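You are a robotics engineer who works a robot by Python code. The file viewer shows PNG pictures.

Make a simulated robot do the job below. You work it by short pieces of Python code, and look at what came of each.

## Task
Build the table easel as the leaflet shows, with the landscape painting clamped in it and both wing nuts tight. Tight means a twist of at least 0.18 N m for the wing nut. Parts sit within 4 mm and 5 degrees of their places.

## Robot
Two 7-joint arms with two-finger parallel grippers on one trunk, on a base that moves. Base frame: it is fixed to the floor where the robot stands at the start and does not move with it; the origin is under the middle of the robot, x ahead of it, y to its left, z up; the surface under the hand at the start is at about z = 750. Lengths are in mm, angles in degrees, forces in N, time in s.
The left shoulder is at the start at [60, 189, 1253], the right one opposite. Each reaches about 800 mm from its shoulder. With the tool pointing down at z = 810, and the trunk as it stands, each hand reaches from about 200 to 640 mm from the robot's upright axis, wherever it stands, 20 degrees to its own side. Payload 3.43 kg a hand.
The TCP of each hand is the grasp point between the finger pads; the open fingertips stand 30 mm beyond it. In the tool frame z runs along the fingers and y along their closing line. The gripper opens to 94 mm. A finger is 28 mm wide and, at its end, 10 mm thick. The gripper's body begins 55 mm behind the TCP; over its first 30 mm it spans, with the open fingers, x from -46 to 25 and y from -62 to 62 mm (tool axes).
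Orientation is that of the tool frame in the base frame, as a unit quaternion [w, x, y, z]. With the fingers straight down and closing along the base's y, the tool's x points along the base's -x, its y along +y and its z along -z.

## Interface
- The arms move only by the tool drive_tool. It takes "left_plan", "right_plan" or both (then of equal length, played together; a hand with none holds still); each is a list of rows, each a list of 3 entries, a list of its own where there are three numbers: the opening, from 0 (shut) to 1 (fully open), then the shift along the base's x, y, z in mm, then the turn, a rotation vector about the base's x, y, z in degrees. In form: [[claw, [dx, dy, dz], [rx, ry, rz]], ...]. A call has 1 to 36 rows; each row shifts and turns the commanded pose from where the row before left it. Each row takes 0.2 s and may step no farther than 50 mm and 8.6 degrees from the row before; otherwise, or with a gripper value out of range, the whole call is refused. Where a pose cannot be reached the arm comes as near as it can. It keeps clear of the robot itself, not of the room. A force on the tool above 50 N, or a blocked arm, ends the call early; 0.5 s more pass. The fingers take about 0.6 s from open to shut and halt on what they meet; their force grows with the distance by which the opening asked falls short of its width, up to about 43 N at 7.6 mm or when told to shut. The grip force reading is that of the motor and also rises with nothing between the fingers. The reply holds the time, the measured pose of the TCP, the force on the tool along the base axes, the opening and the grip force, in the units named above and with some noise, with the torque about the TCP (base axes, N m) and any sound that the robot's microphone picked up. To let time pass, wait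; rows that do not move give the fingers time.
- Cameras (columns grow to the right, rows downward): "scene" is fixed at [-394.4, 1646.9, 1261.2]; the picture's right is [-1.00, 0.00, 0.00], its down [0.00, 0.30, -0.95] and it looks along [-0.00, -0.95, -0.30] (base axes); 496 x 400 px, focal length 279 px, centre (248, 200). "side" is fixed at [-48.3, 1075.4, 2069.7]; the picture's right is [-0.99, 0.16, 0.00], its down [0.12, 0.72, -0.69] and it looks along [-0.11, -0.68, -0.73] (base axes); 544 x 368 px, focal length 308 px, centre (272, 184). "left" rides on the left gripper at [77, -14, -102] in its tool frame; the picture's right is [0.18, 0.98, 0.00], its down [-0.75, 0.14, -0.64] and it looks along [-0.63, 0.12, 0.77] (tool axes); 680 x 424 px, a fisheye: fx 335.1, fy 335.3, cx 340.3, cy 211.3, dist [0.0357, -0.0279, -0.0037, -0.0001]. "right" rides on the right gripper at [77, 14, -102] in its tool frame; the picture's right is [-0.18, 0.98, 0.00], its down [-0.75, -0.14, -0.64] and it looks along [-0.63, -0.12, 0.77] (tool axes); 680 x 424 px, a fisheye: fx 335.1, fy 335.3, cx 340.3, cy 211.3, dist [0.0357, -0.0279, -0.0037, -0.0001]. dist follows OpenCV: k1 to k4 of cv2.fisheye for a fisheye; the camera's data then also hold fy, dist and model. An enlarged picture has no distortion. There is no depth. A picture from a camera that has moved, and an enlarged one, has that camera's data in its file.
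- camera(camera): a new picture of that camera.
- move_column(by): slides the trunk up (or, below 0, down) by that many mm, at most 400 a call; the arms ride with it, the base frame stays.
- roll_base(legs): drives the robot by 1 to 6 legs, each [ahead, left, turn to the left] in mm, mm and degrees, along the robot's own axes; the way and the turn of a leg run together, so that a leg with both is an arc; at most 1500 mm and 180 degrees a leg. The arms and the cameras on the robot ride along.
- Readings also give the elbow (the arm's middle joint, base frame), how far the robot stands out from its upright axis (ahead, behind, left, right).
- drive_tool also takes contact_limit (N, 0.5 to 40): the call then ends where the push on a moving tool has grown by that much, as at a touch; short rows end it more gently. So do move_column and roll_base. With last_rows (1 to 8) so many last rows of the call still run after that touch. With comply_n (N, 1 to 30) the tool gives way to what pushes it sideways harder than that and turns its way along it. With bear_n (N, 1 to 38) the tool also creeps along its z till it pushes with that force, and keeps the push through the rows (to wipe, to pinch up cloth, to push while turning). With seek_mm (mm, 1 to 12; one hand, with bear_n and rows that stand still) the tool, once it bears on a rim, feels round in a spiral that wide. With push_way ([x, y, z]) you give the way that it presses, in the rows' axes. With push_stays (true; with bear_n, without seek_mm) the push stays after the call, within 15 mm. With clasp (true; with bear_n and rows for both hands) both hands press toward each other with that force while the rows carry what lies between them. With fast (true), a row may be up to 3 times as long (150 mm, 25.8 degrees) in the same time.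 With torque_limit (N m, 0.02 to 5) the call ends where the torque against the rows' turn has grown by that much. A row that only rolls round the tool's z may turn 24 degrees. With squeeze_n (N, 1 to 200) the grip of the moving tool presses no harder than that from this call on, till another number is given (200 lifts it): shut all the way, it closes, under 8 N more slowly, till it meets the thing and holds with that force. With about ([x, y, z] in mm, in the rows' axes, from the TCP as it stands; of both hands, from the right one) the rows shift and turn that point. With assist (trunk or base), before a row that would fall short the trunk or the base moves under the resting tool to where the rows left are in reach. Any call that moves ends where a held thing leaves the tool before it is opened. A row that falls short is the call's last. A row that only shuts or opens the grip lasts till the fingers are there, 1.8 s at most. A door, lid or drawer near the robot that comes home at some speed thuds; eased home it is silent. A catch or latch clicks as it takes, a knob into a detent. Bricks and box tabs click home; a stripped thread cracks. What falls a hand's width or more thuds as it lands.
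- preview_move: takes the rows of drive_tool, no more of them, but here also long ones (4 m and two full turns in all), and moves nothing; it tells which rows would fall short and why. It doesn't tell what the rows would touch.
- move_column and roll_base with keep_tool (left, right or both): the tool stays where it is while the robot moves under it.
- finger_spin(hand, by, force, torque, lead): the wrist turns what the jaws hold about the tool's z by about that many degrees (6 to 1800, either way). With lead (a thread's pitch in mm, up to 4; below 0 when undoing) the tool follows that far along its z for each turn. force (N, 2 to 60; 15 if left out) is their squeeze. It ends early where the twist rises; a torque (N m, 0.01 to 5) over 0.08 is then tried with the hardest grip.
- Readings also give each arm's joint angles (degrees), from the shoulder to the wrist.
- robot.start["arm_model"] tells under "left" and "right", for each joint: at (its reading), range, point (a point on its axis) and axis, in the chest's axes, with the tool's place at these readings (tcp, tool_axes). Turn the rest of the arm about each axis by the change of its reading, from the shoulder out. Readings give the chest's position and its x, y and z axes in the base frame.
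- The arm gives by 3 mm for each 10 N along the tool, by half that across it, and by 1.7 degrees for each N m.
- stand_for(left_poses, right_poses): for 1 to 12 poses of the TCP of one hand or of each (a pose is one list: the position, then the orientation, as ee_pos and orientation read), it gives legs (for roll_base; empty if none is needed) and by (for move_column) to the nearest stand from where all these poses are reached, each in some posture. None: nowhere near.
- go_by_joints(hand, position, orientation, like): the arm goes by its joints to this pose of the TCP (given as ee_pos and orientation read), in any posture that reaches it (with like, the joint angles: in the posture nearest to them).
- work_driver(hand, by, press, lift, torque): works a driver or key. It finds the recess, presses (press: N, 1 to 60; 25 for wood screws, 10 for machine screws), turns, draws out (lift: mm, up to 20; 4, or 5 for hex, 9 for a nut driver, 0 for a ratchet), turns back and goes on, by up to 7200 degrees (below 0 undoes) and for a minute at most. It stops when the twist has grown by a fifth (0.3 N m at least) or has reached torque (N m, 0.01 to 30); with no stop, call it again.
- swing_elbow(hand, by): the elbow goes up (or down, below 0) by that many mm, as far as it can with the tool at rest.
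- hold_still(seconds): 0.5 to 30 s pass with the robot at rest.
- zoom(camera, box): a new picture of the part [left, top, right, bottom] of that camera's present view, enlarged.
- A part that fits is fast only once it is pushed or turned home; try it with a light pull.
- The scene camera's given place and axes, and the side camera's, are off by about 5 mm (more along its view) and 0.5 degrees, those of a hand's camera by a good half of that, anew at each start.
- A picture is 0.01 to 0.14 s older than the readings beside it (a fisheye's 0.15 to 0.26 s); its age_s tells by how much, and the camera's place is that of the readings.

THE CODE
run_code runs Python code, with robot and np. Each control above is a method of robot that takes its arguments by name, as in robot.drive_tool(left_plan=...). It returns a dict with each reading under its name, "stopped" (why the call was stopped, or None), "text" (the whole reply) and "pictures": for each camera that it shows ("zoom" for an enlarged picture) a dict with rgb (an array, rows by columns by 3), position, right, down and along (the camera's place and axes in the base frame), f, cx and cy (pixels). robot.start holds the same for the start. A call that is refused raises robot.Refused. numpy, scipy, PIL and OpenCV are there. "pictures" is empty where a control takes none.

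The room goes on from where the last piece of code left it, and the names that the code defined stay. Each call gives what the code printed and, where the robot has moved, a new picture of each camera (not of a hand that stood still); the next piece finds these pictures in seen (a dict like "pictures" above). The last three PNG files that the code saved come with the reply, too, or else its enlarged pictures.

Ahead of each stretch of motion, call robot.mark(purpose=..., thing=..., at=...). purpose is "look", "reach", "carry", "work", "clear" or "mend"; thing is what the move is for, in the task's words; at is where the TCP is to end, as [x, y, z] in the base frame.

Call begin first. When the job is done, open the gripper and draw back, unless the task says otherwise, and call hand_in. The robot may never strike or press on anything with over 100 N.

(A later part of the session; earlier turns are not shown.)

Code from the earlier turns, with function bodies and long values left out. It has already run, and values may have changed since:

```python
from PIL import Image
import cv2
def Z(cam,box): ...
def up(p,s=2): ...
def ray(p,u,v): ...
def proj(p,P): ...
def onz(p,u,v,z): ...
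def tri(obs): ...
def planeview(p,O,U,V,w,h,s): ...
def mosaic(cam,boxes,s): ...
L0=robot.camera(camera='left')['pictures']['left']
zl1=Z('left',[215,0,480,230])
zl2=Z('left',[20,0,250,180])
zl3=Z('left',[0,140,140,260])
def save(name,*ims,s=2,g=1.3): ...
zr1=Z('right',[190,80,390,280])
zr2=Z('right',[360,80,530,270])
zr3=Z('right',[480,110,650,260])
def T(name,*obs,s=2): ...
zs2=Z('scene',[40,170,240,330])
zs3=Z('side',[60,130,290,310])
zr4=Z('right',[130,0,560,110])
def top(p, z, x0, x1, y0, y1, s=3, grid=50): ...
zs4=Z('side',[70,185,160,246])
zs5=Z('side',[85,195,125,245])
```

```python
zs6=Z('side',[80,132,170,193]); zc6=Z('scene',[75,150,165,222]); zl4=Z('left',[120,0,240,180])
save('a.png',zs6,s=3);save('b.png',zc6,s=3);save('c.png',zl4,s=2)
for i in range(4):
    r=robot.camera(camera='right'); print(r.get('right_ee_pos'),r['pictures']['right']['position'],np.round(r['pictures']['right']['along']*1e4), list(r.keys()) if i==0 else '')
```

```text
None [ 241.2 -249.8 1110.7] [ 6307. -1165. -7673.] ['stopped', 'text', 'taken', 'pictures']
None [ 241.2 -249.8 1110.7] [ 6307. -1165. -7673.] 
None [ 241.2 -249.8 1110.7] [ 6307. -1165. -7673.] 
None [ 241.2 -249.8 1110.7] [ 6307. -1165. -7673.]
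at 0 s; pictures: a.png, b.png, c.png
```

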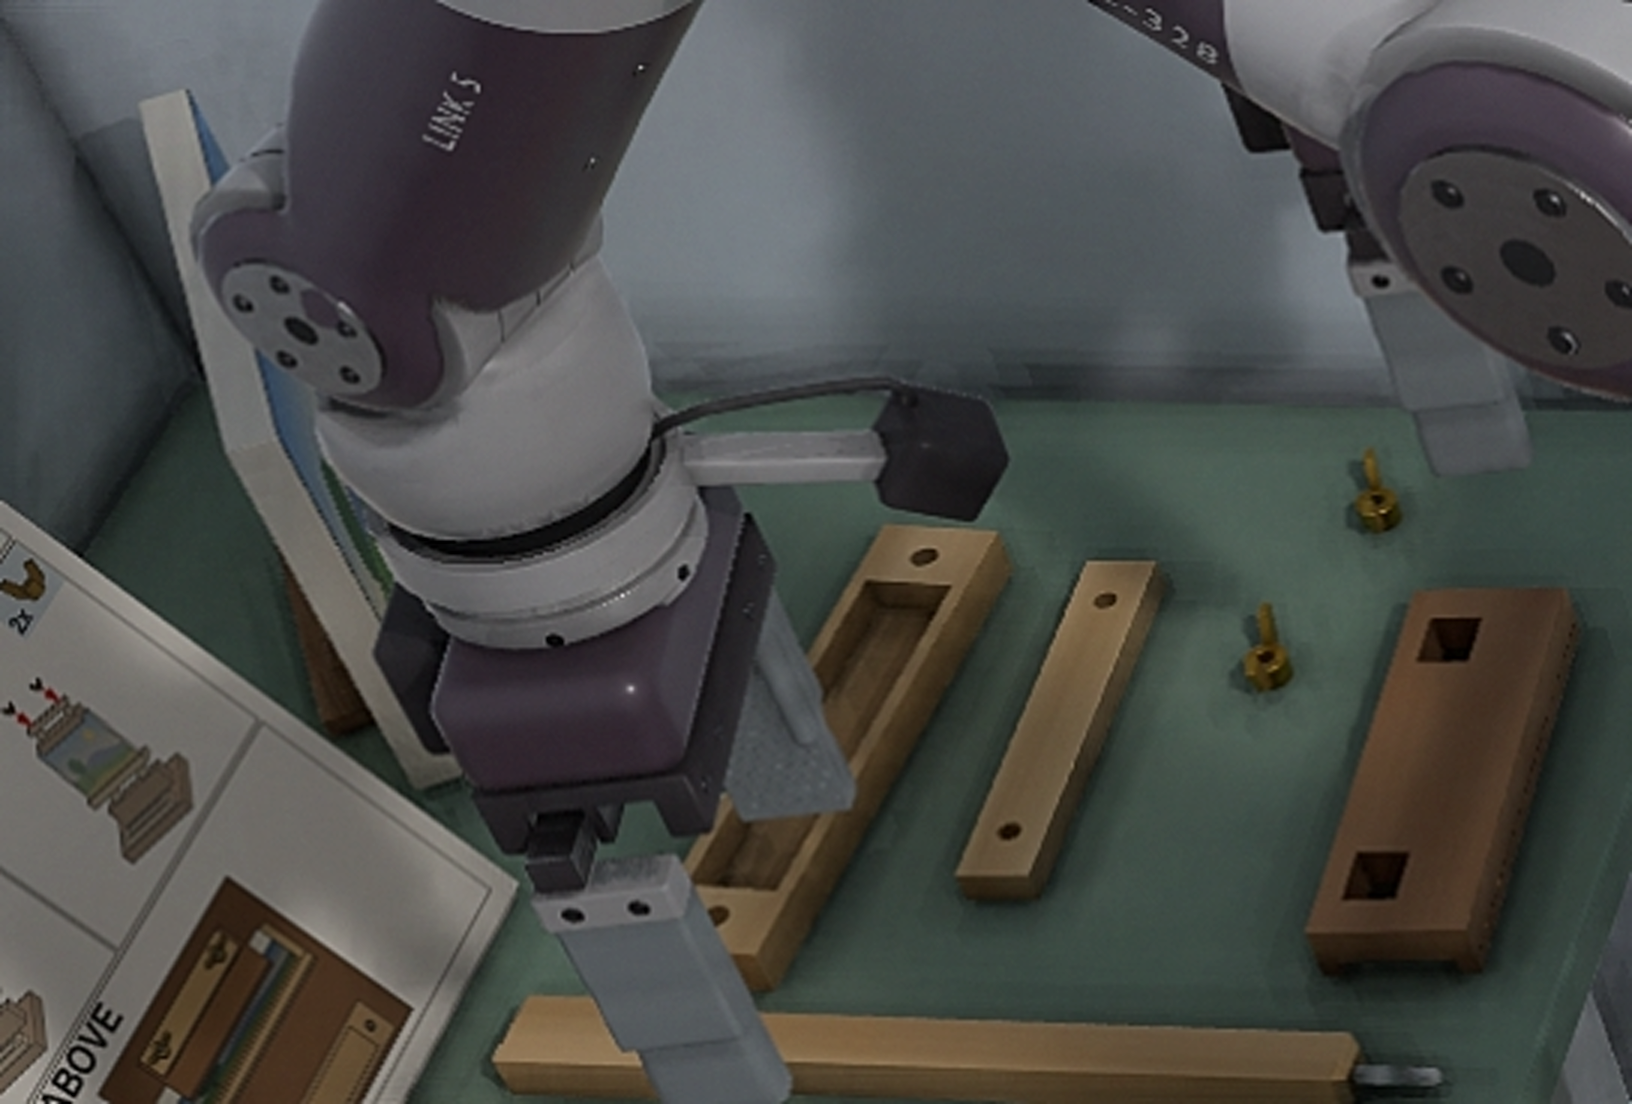

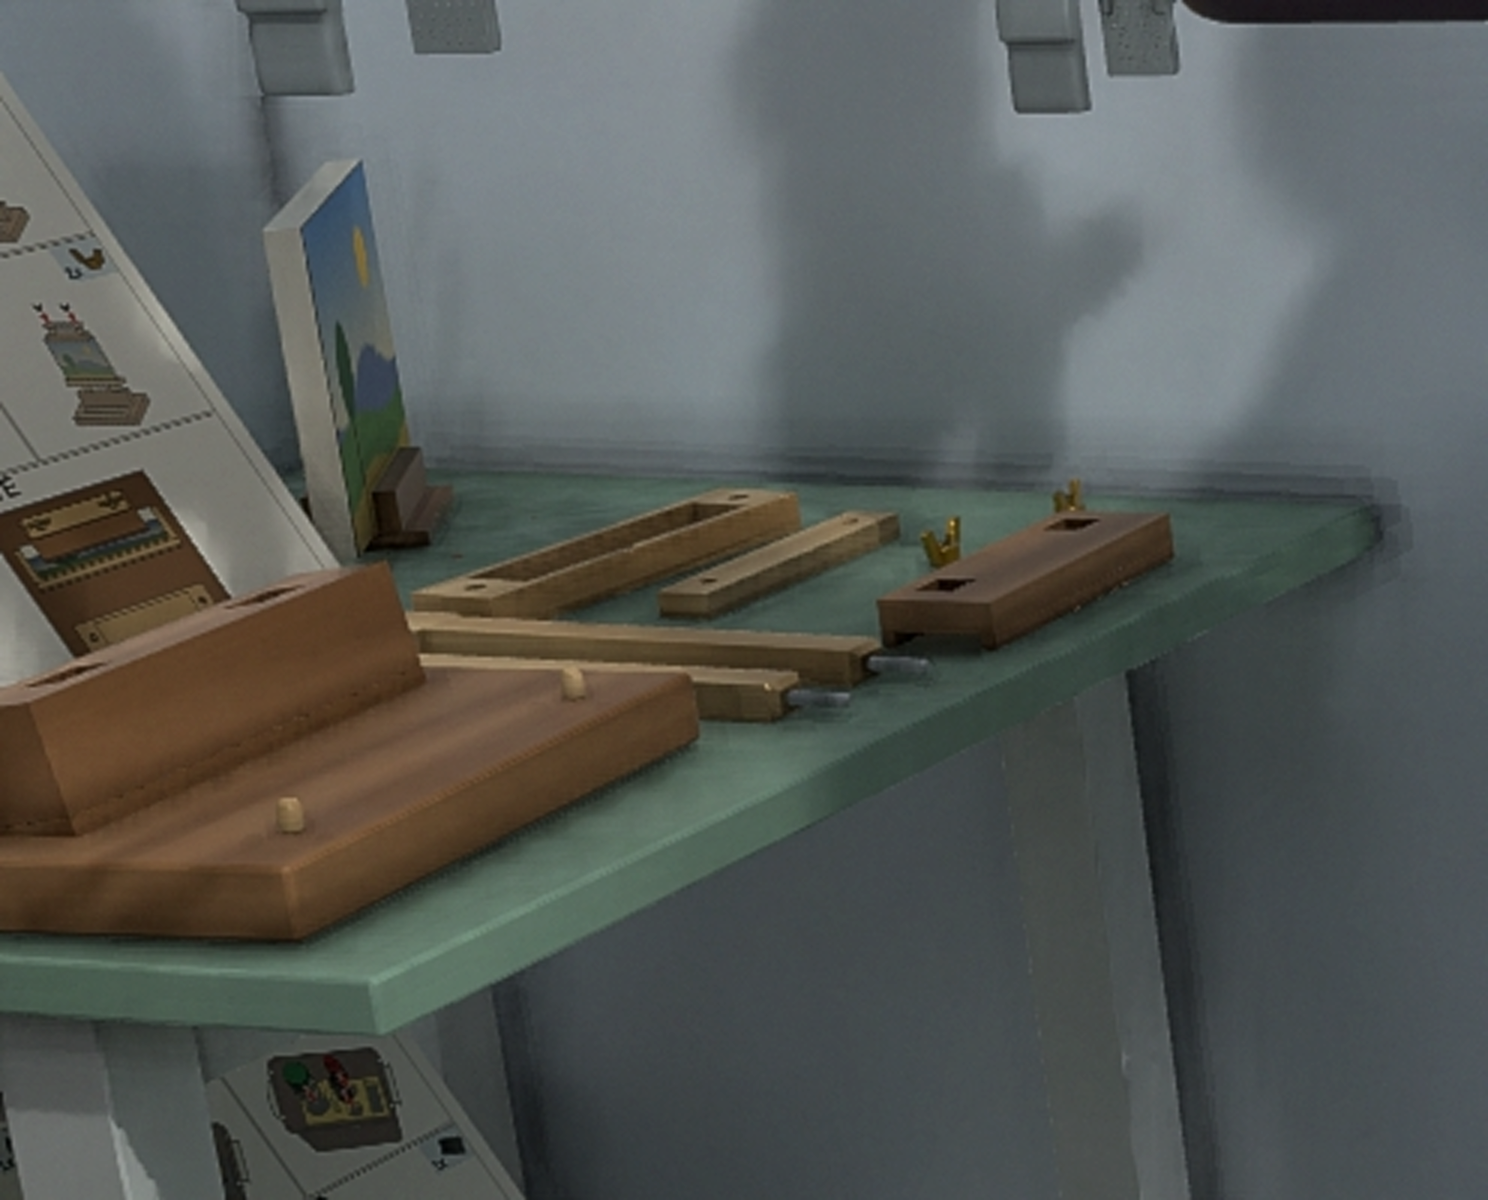

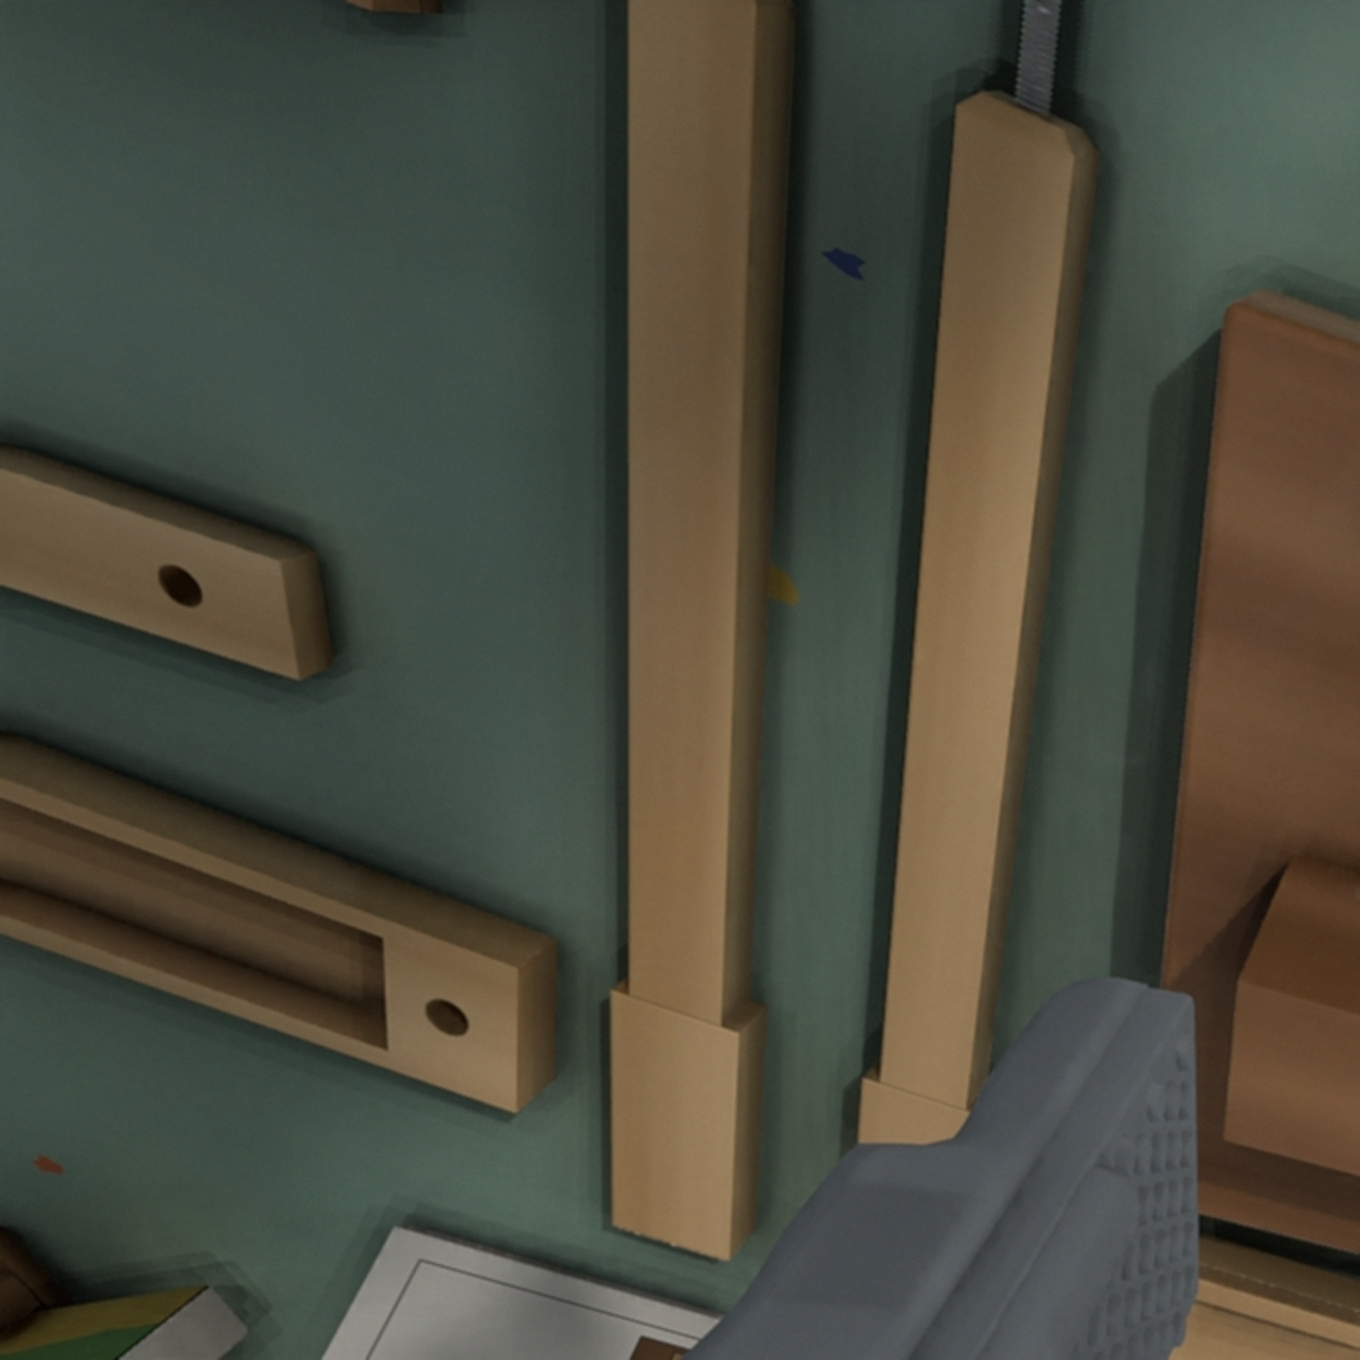

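```python
from scipy.optimize import least_squares
from scipy.spatial.transform import Rotation as Rot
OBS=[]
def add(cam,p,s,w=1.0,**pts):
    for n,(u,v) in pts.items(): OBS.append((cam,p,n,u/s,v/s,w))
add('left',zl1,2,peg1=(371,375),peg2=(1035,598),blkFR=(229,738),blkBR=(217,870),blkFL=(980,950),blkBL=(920,1053),
    hRFR=(348,816),hRFL=(458,845),hRBL=(448,894),hRBR=(339,866),hLFR=(757,930),hLFL=(858,957),hLBL=(836,998),hLBR=(738,973),
    ledBL=(693,1235),lLFR=(549,1142),lLFL=(602,1157),lLBL=(586,1190),lLBR=(534,1175),lRFR=(237,1053),lRFL=(298,1070),lRBL=(291,1106),lRBR=(229,1089),lipFL=(748,1146),lipBL=(742,1159),leafBL=(727,1279))
add('right',zr3,2,peg1=(262,607),peg2=(968,565),blkFL=(963,903),blkBL=(861,991),hLFR=(704,942),hLFL=(813,937),hLBL=(773,972),hLBR=(665,978))
add('left',zl3,2,tray1=(537,92),tray2=(1260,352),trayFL=(1315,310),trayBR=(492,141),trayBL=(1315,429),pTLF=(678,878),pTLB=(729,920),pTRF=(40,968),pTRB=(104,1004),pBLF=(1070,566),pBLB=(1101,601),leafBR=(1219,519))
add('right',zr1,2,tray1=(496,1151),tray2=(1200,1179),trayFL=(1272,1122),trayBR=(444,1204),trayFR=(425,1089),top1=(514,929),top2=(1008,917),topFL=(1099,873),topBL=(1099,955),topBR=(437,971),
    clFR=(350,246),clFL=(1297,193),clBL=(1290,469),clBR=(422,515),nut1=(583,693),cRFR=(467,382),cRFL=(586,376),cRBL=(604,463),cRBR=(487,470),cLFR=(1090,348),cLFL=(1211,341),cLBL=(1211,431),cLBR=(1094,437))
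add('left',zl2,2,top1=(576,982),top2=(826,1064),clFR=(362,471),clFL=(878,682),clBL=(902,845),clBR=(448,680),cRFR=(454,598),cRFL=(523,625),cRBL=(545,687),cRBR=(477,662),cLFR=(793,731),cLFL=(851,755),cLBL=(859,805),cLBR=(802,784),nut1=(590,853),nut2=(340,715),trayFR=(536,1056))
add('left',zl4,2,topFL=(281,560),topBL=(298,680),u1sR=(610,991),u1sL=(735,1031),u1fR=(612,1226),u1fL=(729,1261),u2sR=(861,1079),spot=(845,263))
add('right',zr2,2,u1sR=(243,1163),u1sL=(362,1165),u2sR=(478,1168),u2sL=(597,1169),spot=(516,518),st1=(481,205),st2=(785,215))
add('side',zs4,3,peg1=(1264,384),peg2=(1112,866),blkFL=(752,841),blkBL=(610,861),blkFR=(958,267),blkBR=(832,289),hLBR=(724,676),hLFR=(776,667),hLFL=(742,753),hLBL=(688,761),
    hRBR=(847,364),hRFR=(891,356),hRFL=(862,433),hRBL=(809,441),ledBL=(218,936),ledBR=(528,323),lipFL=(398,925),lipBL=(374,922),lLBR=(346,742),lLFR=(402,741),lLFL=(371,803),lLBL=(312,804),
    lRBR=(499,438),lRFR=(552,438),lRFL=(525,493),lRBL=(467,494),u2sR=(850,178),u2sL=(820,240),u1fR=(712,36),u1fL=(675,100),spot=(1405,177),st1=(1622,119),st2=(1568,243),leafBL=(103,1031))
OBS[:]=[o for o in OBS if o[2]!='ledBR']
add('side',zs6,3,pTRB=(139,101),pTRF=(188,89),pTLB=(229,452),pTLF=(279,441),pBLB=(413,789),tray1=(923,557),tray2=(717,915),trayBR=(884,524),trayFR=(1000,531),top1=(1105,600),top2=(1009,831),topBL=(957,877),topFL=(1028,877),topBR=(1087,561),
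    nut1=(1268,657),nut2=(1377,501),clBR=(1416,590),clFR=(1566,589),clBL=(1309,932),clFL=(1468,934),leafBR=(518,882))
add('scene',zc6,3,pTLB=(264,231),pTLF=(302,229),pTRF=(362,160),pTRB=(327,162),pBLF=(358,556),tray1=(738,497),tray2=(477,586),top1=(850,520),top2=(708,580),clBL=(878,600),clFL=(988,602),clFR=(1170,514),blkFR=(388,562),blkFL=(30,702),peg1=(572,670),peg2=(287,800),st1=(929,666),st2=(850,700))
CAMS=['left','right','side','scene']; OFF={c:np.zeros(6) for c in CAMS}
def cor(p,cam,off=None):
    off=OFF[cam] if off is None else off
    R=np.stack([p['right'],p['down'],p['along']],1); u_,_,vt=np.linalg.svd(R); R=u_@vt
    R2=R@Rot.from_rotvec(np.radians(off[3:])).as_matrix(); q=dict(p)
    q['position']=p['position']+R@off[:3]; q['right'],q['down'],q['along']=R2.T
    return q
PTS={}
def BA(verbose=True,extra=None):
    names=[n for n in dict.fromkeys(o[2] for o in OBS) if sum(o[2]==n for o in OBS)>1]
    ob=[o for o in OBS if o[2] in names]; idx={n:i for i,n in enumerate(names)}
    X0=[tri([(cor(o[1],o[0]),o[3],o[4]) for o in ob if o[2]==n])[0] for n in names]
    groups={}
    for o in ob: groups.setdefault(id(o[1]),[]).append(o)
    sig={'left':[2]*3+[.25]*3,'right':[2]*3+[.25]*3,'side':[4,4,10,.4,.4,.4],'scene':[4,4,10,.4,.4,.4]}
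    def f(x):
        off={c:x[6*i:6*i+6] for i,c in enumerate(CAMS)}; P=x[24:].reshape(-1,3); r=[]
        for g in groups.values():
            q=cor(g[0][1],g[0][0],off[g[0][0]]); Pg=P[[idx[o[2]] for o in g]]
            e=proj(q,Pg)-np.array([[o[3],o[4]] for o in g])
            dist=(Pg-q['position'])@q['along']
            r.append((e*(dist/q['f'])[:,None]*np.array([o[5] for o in g])[:,None]/0.4).ravel())
        r+= [off[c]/sig[c] for c in CAMS]
        if extra: r.append(np.array(extra({n:P[i] for n,i in idx.items()})))
        return np.concatenate(r)
    s=least_squares(f,np.concatenate([OFF[c] for c in CAMS]+X0),loss='soft_l1',f_scale=2)
    for i,c in enumerate(CAMS): OFF[c]=s.x[6*i:6*i+6]
    for n,i in idx.items(): PTS[n]=s.x[24+3*i:27+3*i]
    r=f(s.x); k=0; bad=[]
    for g in groups.values():
        for o in g:
            e=np.hypot(r[k],r[k+1])*0.4/o[5]; k+=2
            if e>0.7: bad.append((o[0],o[2],round(e,1)))
    print('rms mm',round(float(np.sqrt(np.mean(r[:k]**2))*0.4),2),bad)
    for c in CAMS: print(c,np.round(OFF[c][:3],1),['%.2f'%a for a in OFF[c][3:]])
    if verbose:
        for n in names: print(n,PTS[n],end='; ')
def flat(P):
    r=[]
    for grp in (['tray1','tray2','trayFL','trayBR','trayFR','trayBL'],['peg1','peg2'],['blkFL','blkFR'],['u1sR','u1sL','u1fR','u1fL','u2sR','u2sL'],['clFL','clFR','clBL','clBR'],['top1','top2']):
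        z=np.array([P[n][2] for n in grp]); r+=list((z-z.mean())/0.3)
    return r
BA(extra=flat)
```

```text
Traceback (most recent call last):
  File "code10", line 66, in <module>
    BA(extra=flat)
    ~~^^^^^^^^^^^^
  File "code10", line 49, in BA
    s=least_squares(f,np.concatenate([OFF[c] for c in CAMS]+X0),loss='soft_l1',f_scale=2)
  File "code10", line 47, in f
    if extra: r.append(np.array(extra({n:P[i] for n,i in idx.items()})))
                                ~~~~~^^^^^^^^^^^^^^^^^^^^^^^^^^^^^^^^^
  File "code10", line 64, in flat
    z=np.array([P[n][2] for n in grp]); r+=list((z-z.mean())/0.3)
                ~^^^
KeyError: 'trayBL'
at 0 s; pictures: none, as the robot has not moved
```

```python
def flat(P):
    r=[]
    for grp in (['tray1','tray2','trayFL','trayBR','trayFR'],['peg1','peg2'],['blkFL','blkFR'],['u1sR','u1sL','u1fR','u1fL','u2sR','u2sL'],['clFL','clFR','clBL','clBR'],['top1','top2']):
        z=np.array([P[n][2] for n in grp]); r+=list((z-z.mean())/0.3)
    return r
BA(extra=flat)
import time; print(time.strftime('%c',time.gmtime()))
```

```text
rms mm 0.27 [('left', 'hRBR', np.float64(1.1)), ('right', 'peg1', np.float64(0.9)), ('right', 'st1', np.float64(1.0)), ('side', 'blkFR', np.float64(1.5)), ('side', 'hRBR', np.float64(0.9)), ('side', 'pTLF', np.float64(0.8)), ('side', 'clBL', np.float64(0.9)), ('side', 'clFL', np.float64(0.8)), ('scene', 'clFL', np.float64(0.9)), ('scene', 'peg1', np.float64(0.7)), ('scene', 'peg2', np.float64(0.9))]
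left [ 0.1 -0.4 -0. ] ['-0.04', '-0.16', '0.11']
right [ 0.2  1.2 -0.6] ['0.18', '0.06', '0.02']
side [-0.9  1.2  4. ] ['-0.07', '0.30', '-0.30']
scene [1.7 2.  9.9] ['0.26', '-0.01', '0.24']
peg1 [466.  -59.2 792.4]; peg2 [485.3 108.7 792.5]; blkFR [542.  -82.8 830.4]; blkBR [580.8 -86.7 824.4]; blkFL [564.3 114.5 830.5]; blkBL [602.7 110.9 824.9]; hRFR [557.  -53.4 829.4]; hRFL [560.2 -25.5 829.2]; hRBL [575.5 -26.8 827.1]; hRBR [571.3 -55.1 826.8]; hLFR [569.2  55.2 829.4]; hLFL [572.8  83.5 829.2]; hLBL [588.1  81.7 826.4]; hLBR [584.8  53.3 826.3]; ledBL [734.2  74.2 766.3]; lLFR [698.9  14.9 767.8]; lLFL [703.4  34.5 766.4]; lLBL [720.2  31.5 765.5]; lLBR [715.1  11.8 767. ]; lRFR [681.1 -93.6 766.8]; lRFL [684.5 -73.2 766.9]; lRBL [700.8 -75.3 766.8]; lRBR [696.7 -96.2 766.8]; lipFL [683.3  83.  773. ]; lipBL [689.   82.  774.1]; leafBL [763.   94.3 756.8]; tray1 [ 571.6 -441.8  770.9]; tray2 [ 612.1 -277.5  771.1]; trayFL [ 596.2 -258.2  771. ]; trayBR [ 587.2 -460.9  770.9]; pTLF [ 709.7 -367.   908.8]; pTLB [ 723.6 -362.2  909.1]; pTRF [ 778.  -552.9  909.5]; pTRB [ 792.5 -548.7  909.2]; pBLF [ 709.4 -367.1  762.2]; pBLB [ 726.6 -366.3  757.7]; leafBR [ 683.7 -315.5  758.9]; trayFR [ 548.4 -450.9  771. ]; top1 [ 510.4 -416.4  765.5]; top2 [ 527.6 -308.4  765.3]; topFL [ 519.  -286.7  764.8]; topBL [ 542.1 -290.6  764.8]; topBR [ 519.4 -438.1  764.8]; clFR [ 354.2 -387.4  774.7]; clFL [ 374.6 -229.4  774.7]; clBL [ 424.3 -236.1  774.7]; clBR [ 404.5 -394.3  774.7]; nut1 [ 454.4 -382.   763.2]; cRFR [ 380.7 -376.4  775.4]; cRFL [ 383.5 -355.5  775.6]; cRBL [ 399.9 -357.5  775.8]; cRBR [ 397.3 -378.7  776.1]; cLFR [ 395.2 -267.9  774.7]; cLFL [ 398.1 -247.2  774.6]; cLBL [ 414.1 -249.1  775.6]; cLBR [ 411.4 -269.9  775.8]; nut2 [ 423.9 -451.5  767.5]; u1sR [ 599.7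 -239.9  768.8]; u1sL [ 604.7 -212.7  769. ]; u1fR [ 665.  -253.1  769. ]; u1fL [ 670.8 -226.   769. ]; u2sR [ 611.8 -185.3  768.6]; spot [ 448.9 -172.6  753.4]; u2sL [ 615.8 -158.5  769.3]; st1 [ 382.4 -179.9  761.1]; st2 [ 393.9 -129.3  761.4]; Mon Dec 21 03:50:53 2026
at 0 s; pictures: none, as the robot has not moved
```

```python
AM=robot.start['arm_model']
def Rv(v): return Rot.from_rotvec(np.radians(np.asarray(v,float))).as_matrix()
def Rz(a): return Rv([0,0,a])
def Ry(a): return Rv([0,a,0])
def Rx(a): return Rv([a,0,0])
RD=np.diag([-1.,1,-1])
def q2R(q): return Rot.from_quat([q[1],q[2],q[3],q[0]]).as_matrix()
def R2q(R): q=Rot.from_matrix(R).as_quat(); return [float(q[3]),float(q[0]),float(q[1]),float(q[2])]
def FK(h,q,pts=False):
    m=AM[h]; R=np.eye(3); t=np.zeros(3); P=[]
    for i in range(7):
        a=np.array(m['axis'][i]); a/=np.linalg.norm(a); p=np.array(m['point'][i])
        P.append(R@p+t)
        Ri=Rv(a*(q[i]-m['at'][i])); t=t+R@(p-Ri@p); R=R@Ri
    out=(R@np.array(m['tcp'])+t, R@np.array(m['tool_axes']).T)
    return out+(np.array(P),) if pts else out
def IK(h,pos,R,stand=(0,0,0,1252.5),seed=None):
    Rb=Rz(stand[2]); p=Rb.T@(np.array(pos,float)-[stand[0],stand[1],stand[3]]); Rt=Rb.T@R
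    rg=np.array(AM[h]['range']); mid=rg.mean(1); half=(rg[:,1]-rg[:,0])/2
    def f(q):
        a,b=FK(h,q); return np.concatenate([a-p,3*np.degrees(Rot.from_matrix(b@Rt.T).as_rotvec()),0.3*((q-mid)/half)**3])
    best=None
    for s7 in ([0,120,-120] if seed is None else [None]):
        q0=np.array([0,45,25,85,0,10,s7],float) if seed is None else np.clip(seed,rg[:,0]+.1,rg[:,1]-.1)
        s=least_squares(f,q0,bounds=(rg[:,0],rg[:,1]),max_nfev=60)
        if best is None or s.cost<best.cost-1e-3: best=s
        if best.cost<0.05: break
    return best.x,float(np.linalg.norm(best.fun[:6]))
YAW=-6.55; TILT=9.5
RE=Rz(YAW)@Ry(TILT)   # easel mast frame: x back, y left, z up the uprights
SR=np.array([566.0,-40.2,826]); SL=np.array([578.7,68.4,826]); SM=(SR+SL)/2
def poses(beta=60):
    P={}
    P['tray pick']=('right',[592,-360,783],Rz(-13.85-90)@RD)
    P['tray place']=('right',[476,25,812],Rz(YAW-90)@RD)
    for h in ('right','left'):
        P['u1 pick '+h]=(h,[540,-213,782],Rz(-11.8)@Ry(-(90-beta))@Rz(180)@RD)
        P['u2 pick '+h]=(h,[552,-160,782],Rz(-11.2)@Ry(-(90-beta))@Rz(180)@RD)
        for n,S in (('R',SR),('L',SL)):
            P['u ins %s '%n+h]=(h,S+RE@[-20,0,85],RE@Ry(-beta)@RD)
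    Rl=Rx(-42)@Rz(90)@RD
    P['ledge pick']=('left',[705,78,778],Rz(-9.8)@Rl)
    P['ledge top']=('left',SM+RE@[-10,108,280],RE@Rl)
    P['ledge seat']=('left',SM+RE@[-10,108,50],RE@Rl)
    P['paint pick']=('right',[751,-458,915],Rz(20.2-90)@RD)
    P['paint place']=('right',SM+RE@[-16,0,200],RE@Rz(-90)@RD)
    P['clamp pick']=('right',[389,-312,790],Rz(-7.3-90)@RD)
    P['clamp top']=('right',SM+RE@[-10,0,290],RE@Rz(-90)@RD)
    P['nut2 pick']=('right',[424,-451,785],Rz(-90)@RD)
    P['nut R']=('right',SR+RE@[0,0,290],RE@RD)
    P['nut L']=('right',SL+RE@[0,0,290],RE@RD)
    return P
for st in [(215,-30,0,1330)]:
    print(st)
    for n,(h,p,R) in poses().items():
        q,e=IK(h,p,R,st); print('%-16s'%n,np.round(q),round(e,1))
```

```text
(215, -30, 0, 1330)
tray pick        [24. 88. 19. 70.  0.  3. 80.] 0.0
tray place       [-50.  71.  43.  66.  71.   0.  75.] 0.0
u1 pick right    [  -9.   85.   44.   77.   12.  -56. -169.] 0.0
u2 pick right    [ -24.   71.   76.   44. -153.   39.    9.] 0.0
u ins R right    [-57.  63.  47.  85.  53. -59.  17.] 0.0
u ins L right    [-65.  75.  23.  82.  71. -51.   1.] 0.0
u1 pick left     [-65.  91.  38.  30.  94. -24. 135.] 0.0
u2 pick left     [-59.  83.  56.  25.  80. -22. 145.] 0.0
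u ins R left     [-54.  62.  51.  85.  40. -63.  15.] 0.0
u ins L left     [-27.  61.  60.  88.  16. -77.  10.] 0.0
ledge pick       [   6.  131.  -12.   20. -134.  -62. -135.] 9.7
ledge top        [ 13.  55.  -4. 110.  46.  55.  35.] 0.0
ledge seat       [15. 84. 13. 80. 55. 45. 18.] 0.0
paint pick       [27. 93. -0. 42.  0. 46. 43.] 0.0
paint place      [-33.  54.   8.  96.  12.  30. 118.] 0.0
clamp pick       [ 39.  80.  45.  88.   0. -33.  58.] 0.0
clamp top        [-31.  44.   5.  97.   9.  42. 121.] 0.0
nut2 pick        [ 57.  83.  27.  80.   0. -11.  33.] 0.0
nut R            [-24.  41.   8. 102.   8.  38.  24.] 0.0
nut L            [-36.  51.   3.  85.   9.  48.  36.] 0.0
at 0 s; pictures: none, as the robot has not moved
```

```python
def poses2(beta=60,g=42):
    P=poses(beta)
    for k in list(P):
        if k.endswith('left'): P.pop(k)
    Rr=Rx(g)@Rz(-90)@RD
    P['ledgeR pick']=('right',[671,-125,778],Rz(-9.8)@Rr)
    P['ledgeR top']=('right',SM+RE@[-10,-108,280],RE@Rr)
    P['ledgeR seat']=('right',SM+RE@[-10,-108,50],RE@Rr)
    return P
for st in [(215,-30,0,1280),(200,-20,-6,1280)]:
    print(st)
    for n,(h,p,R) in poses2().items():
        q,e=IK(h,p,R,st); print('%-16s'%n,np.round(q),round(e,1))
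```

```text
(215, -30, 0, 1280)
tray pick        [24. 78. 19. 81.  0.  1. 80.] 0.0
tray place       [-50.  60.  45.  75.  71.   0.  75.] 0.0
u1 pick right    [  -9.   76.   44.   90.   12.  -59. -168.] 0.0
u2 pick right    [ -24.   78.   37.   92.   21.  -54. -161.] 0.0
u ins R right    [-57.  52.  50.  94.  54. -58.  16.] 0.0
u ins L right    [-65.  65.  26.  90.  72. -50.   0.] 0.0
ledge pick       [   7.  107.    7.   34. -131.  -58. -143.] 0.0
ledge top        [  13.   34.   22.   96. -138.  -61. -138.] 0.0
ledge seat       [15. 77.  7. 93. 55. 44. 17.] 0.0
paint pick       [27. 82.  2. 51.  0. 45. 43.] 0.0
paint place      [-33.  47.   7. 100.  11.  34. 120.] 0.0
clamp pick       [ 39.  67.  51.  96.   0. -34.  58.] 0.0
clamp top        [-31.  39.   3.  98.   8.  48. 122.] 0.0
nut2 pick        [ 57.  70.  35.  86.   0. -11.  33.] 0.0
nut R            [-24.  35.   4. 103.   7.  45.  26.] 0.0
nut L            [-36.  46.   1.  86.   8.  54.  37.] 0.0
ledgeR pick      [ 6. 92. 16. 62. 83. 42. 14.] 0.0
ledgeR top       [  3.  30.  16. 116.  66.  48.  38.] 0.0
ledgeR seat      [ 3. 56. 48. 80. 87. 43.  9.] 0.0
(200, -20, -6, 1280)
tray pick        [17. 81. 17. 74.  0.  8. 81.] 0.0
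tray place       [-51.  68.  28.  84.  69.   0.  73.] 0.0
u1 pick right    [ -12.   77.   37.   91.   11.  -54. -171.] 0.0
u2 pick right    [ -25.   58.   76.   54. -155.   37.    6.] 0.0
u ins R right    [-55.  52.  48.  92.  49. -58.  12.] 0.0
u ins L right    [-65.  65.  26.  87.  68. -49.  -3.] 0.0
ledge pick       [  12.  105.    9.   36. -130.  -57. -144.] 0.0
ledge top        [  19.   32.   23.   96. -138.  -61. -138.] 0.0
ledge seat       [21. 77.  8. 94. 57. 44. 16.] 0.0
paint pick       [ 20.  97. -12.  39.   0.  55.  44.] 3.7
paint place      [-36.  51.   6.  92.   9.  39. 119.] 0.0
clamp pick       [ 27.  65.  49.  94.   0. -28.  64.] 0.0
clamp top        [-34.  43.   2.  90.   7.  53. 120.] 0.0
nut2 pick        [46. 74. 27. 87.  0. -7. 38.] 0.0
nut R            [-28.  40.   3.  96.   6.  50.  24.] 0.0
nut L            [-39.  55. -12.  87.   7.  55.  35.] 6.6
ledgeR pick      [ 1. 98. 10. 55. 74. 44. 26.] 0.0
ledgeR top       [ -2.  37.   9. 112.  62.  50.  43.] 0.0
ledgeR seat      [-3. 68. 24. 90. 85. 43. 11.] 0.0
at 0 s; pictures: none, as the robot has not moved
```

```python
print('shelfR',tri([(cor(zs2,'scene'),780/3,492/3),(cor(zs3,'side'),790/3,472/3)]))
S0=robot.start['pictures']
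print('lamp base',onz(cor(S0['side'],'side'),25,272,790),'head',tri([(cor(S0['side'],'side'),10,248),(cor(S0['scene'],'scene'),1,142)]))
ST=dict(robot.start)
def upd(r,show=True):
    global LAST
    LAST=r
    for k,v in r.items():
        if k!='pictures': ST[k]=v
    if show:
        t=r['text'].split('\n')
        print('\n'.join(l for l in t if not any(l.startswith(s) for s in ('left_elbow','right_elbow','stands out','chest axes','trunk travel'))))
    return r
robot.mark(purpose='reach',thing='brush tray',at=[534,-295,1010])
r=upd(robot.roll_base(legs=[[215,-30,0]]))
```

```text
shelfR (array([ 438.7, -453.2,  301.5]), [0.9585193865516394, 0.958519386551905])
lamp base [922.3 248.4 790. ] head (array([ 728.4,  358.7, 1135.7]), [17.405540551219843, 17.40554055121974])
time: 2.4
left_ee_pos: [680.3, -25.4, 1058.1]
left_orientation: [-0.001, 0.0, 1.0, 0.001]
left_contact_force: [-0.5, -0.4, -0.4]
left_torque: [-0.03, -0.04, -0.02]
left_opening: 93.8
left_grasp_force: 0.0
left_joint angles: [-24.3, 43.7, 2.8, 94.5, -0.1, 39.0, 24.3]
right_ee_pos: [531.5, -295.0, 1009.8]
right_orientation: [-0.001, 0.0, 1.0, 0.001]
right_contact_force: [0.0, -1.0, 0.6]
right_torque: [0.0, -0.03, 0.02]
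right_opening: 94.0
right_grasp_force: 0.1
right_joint angles: [16.2, 7.6, 48.2, 111.0, 0.1, 13.2, -16.4]
robot x, y, heading: [211.5, -29.7, -0.1]
chest position: [213.3, -31.9, 1252.1]
at 2 s; pictures: scene, right, left, side
```

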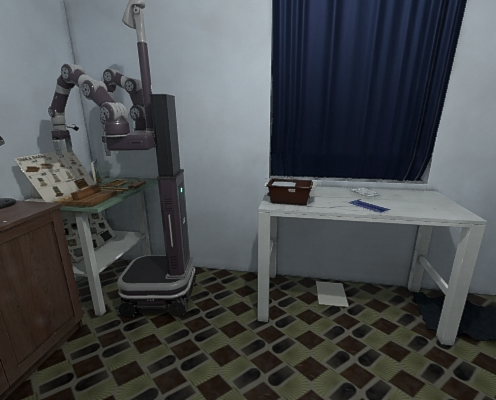

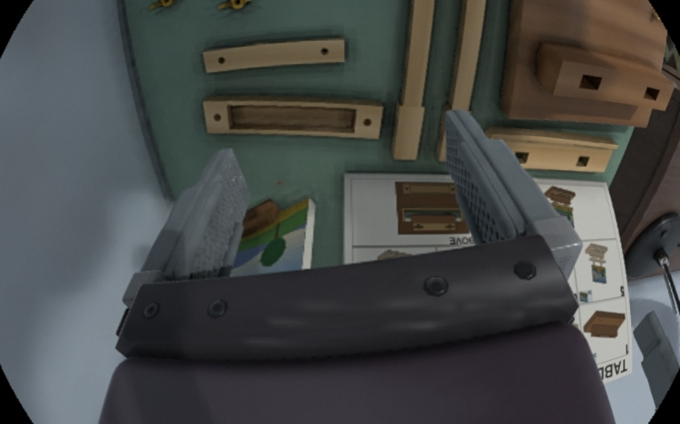

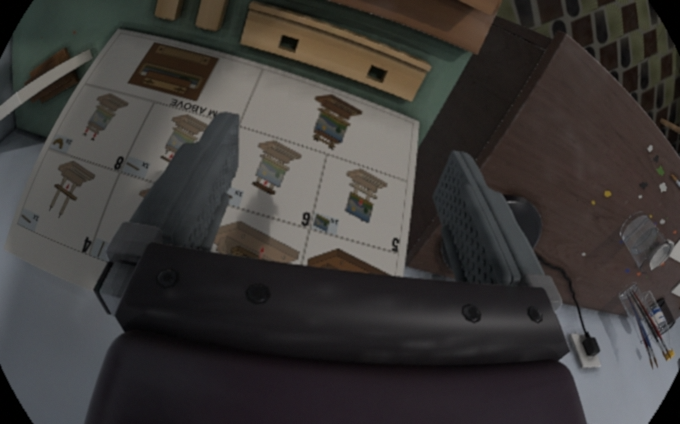

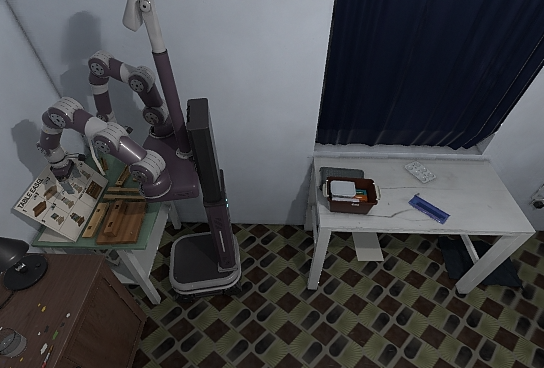

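```python
yr1=Z('right',[195,0,430,170]); yr2=Z('right',[490,10,679,180]); yl1=Z('left',[235,0,500,110])
save('a.png',yr1);save('b.png',yr2);save('c.png',yl1)
```

```text
at 2 s; pictures: a.png, b.png, c.png
```

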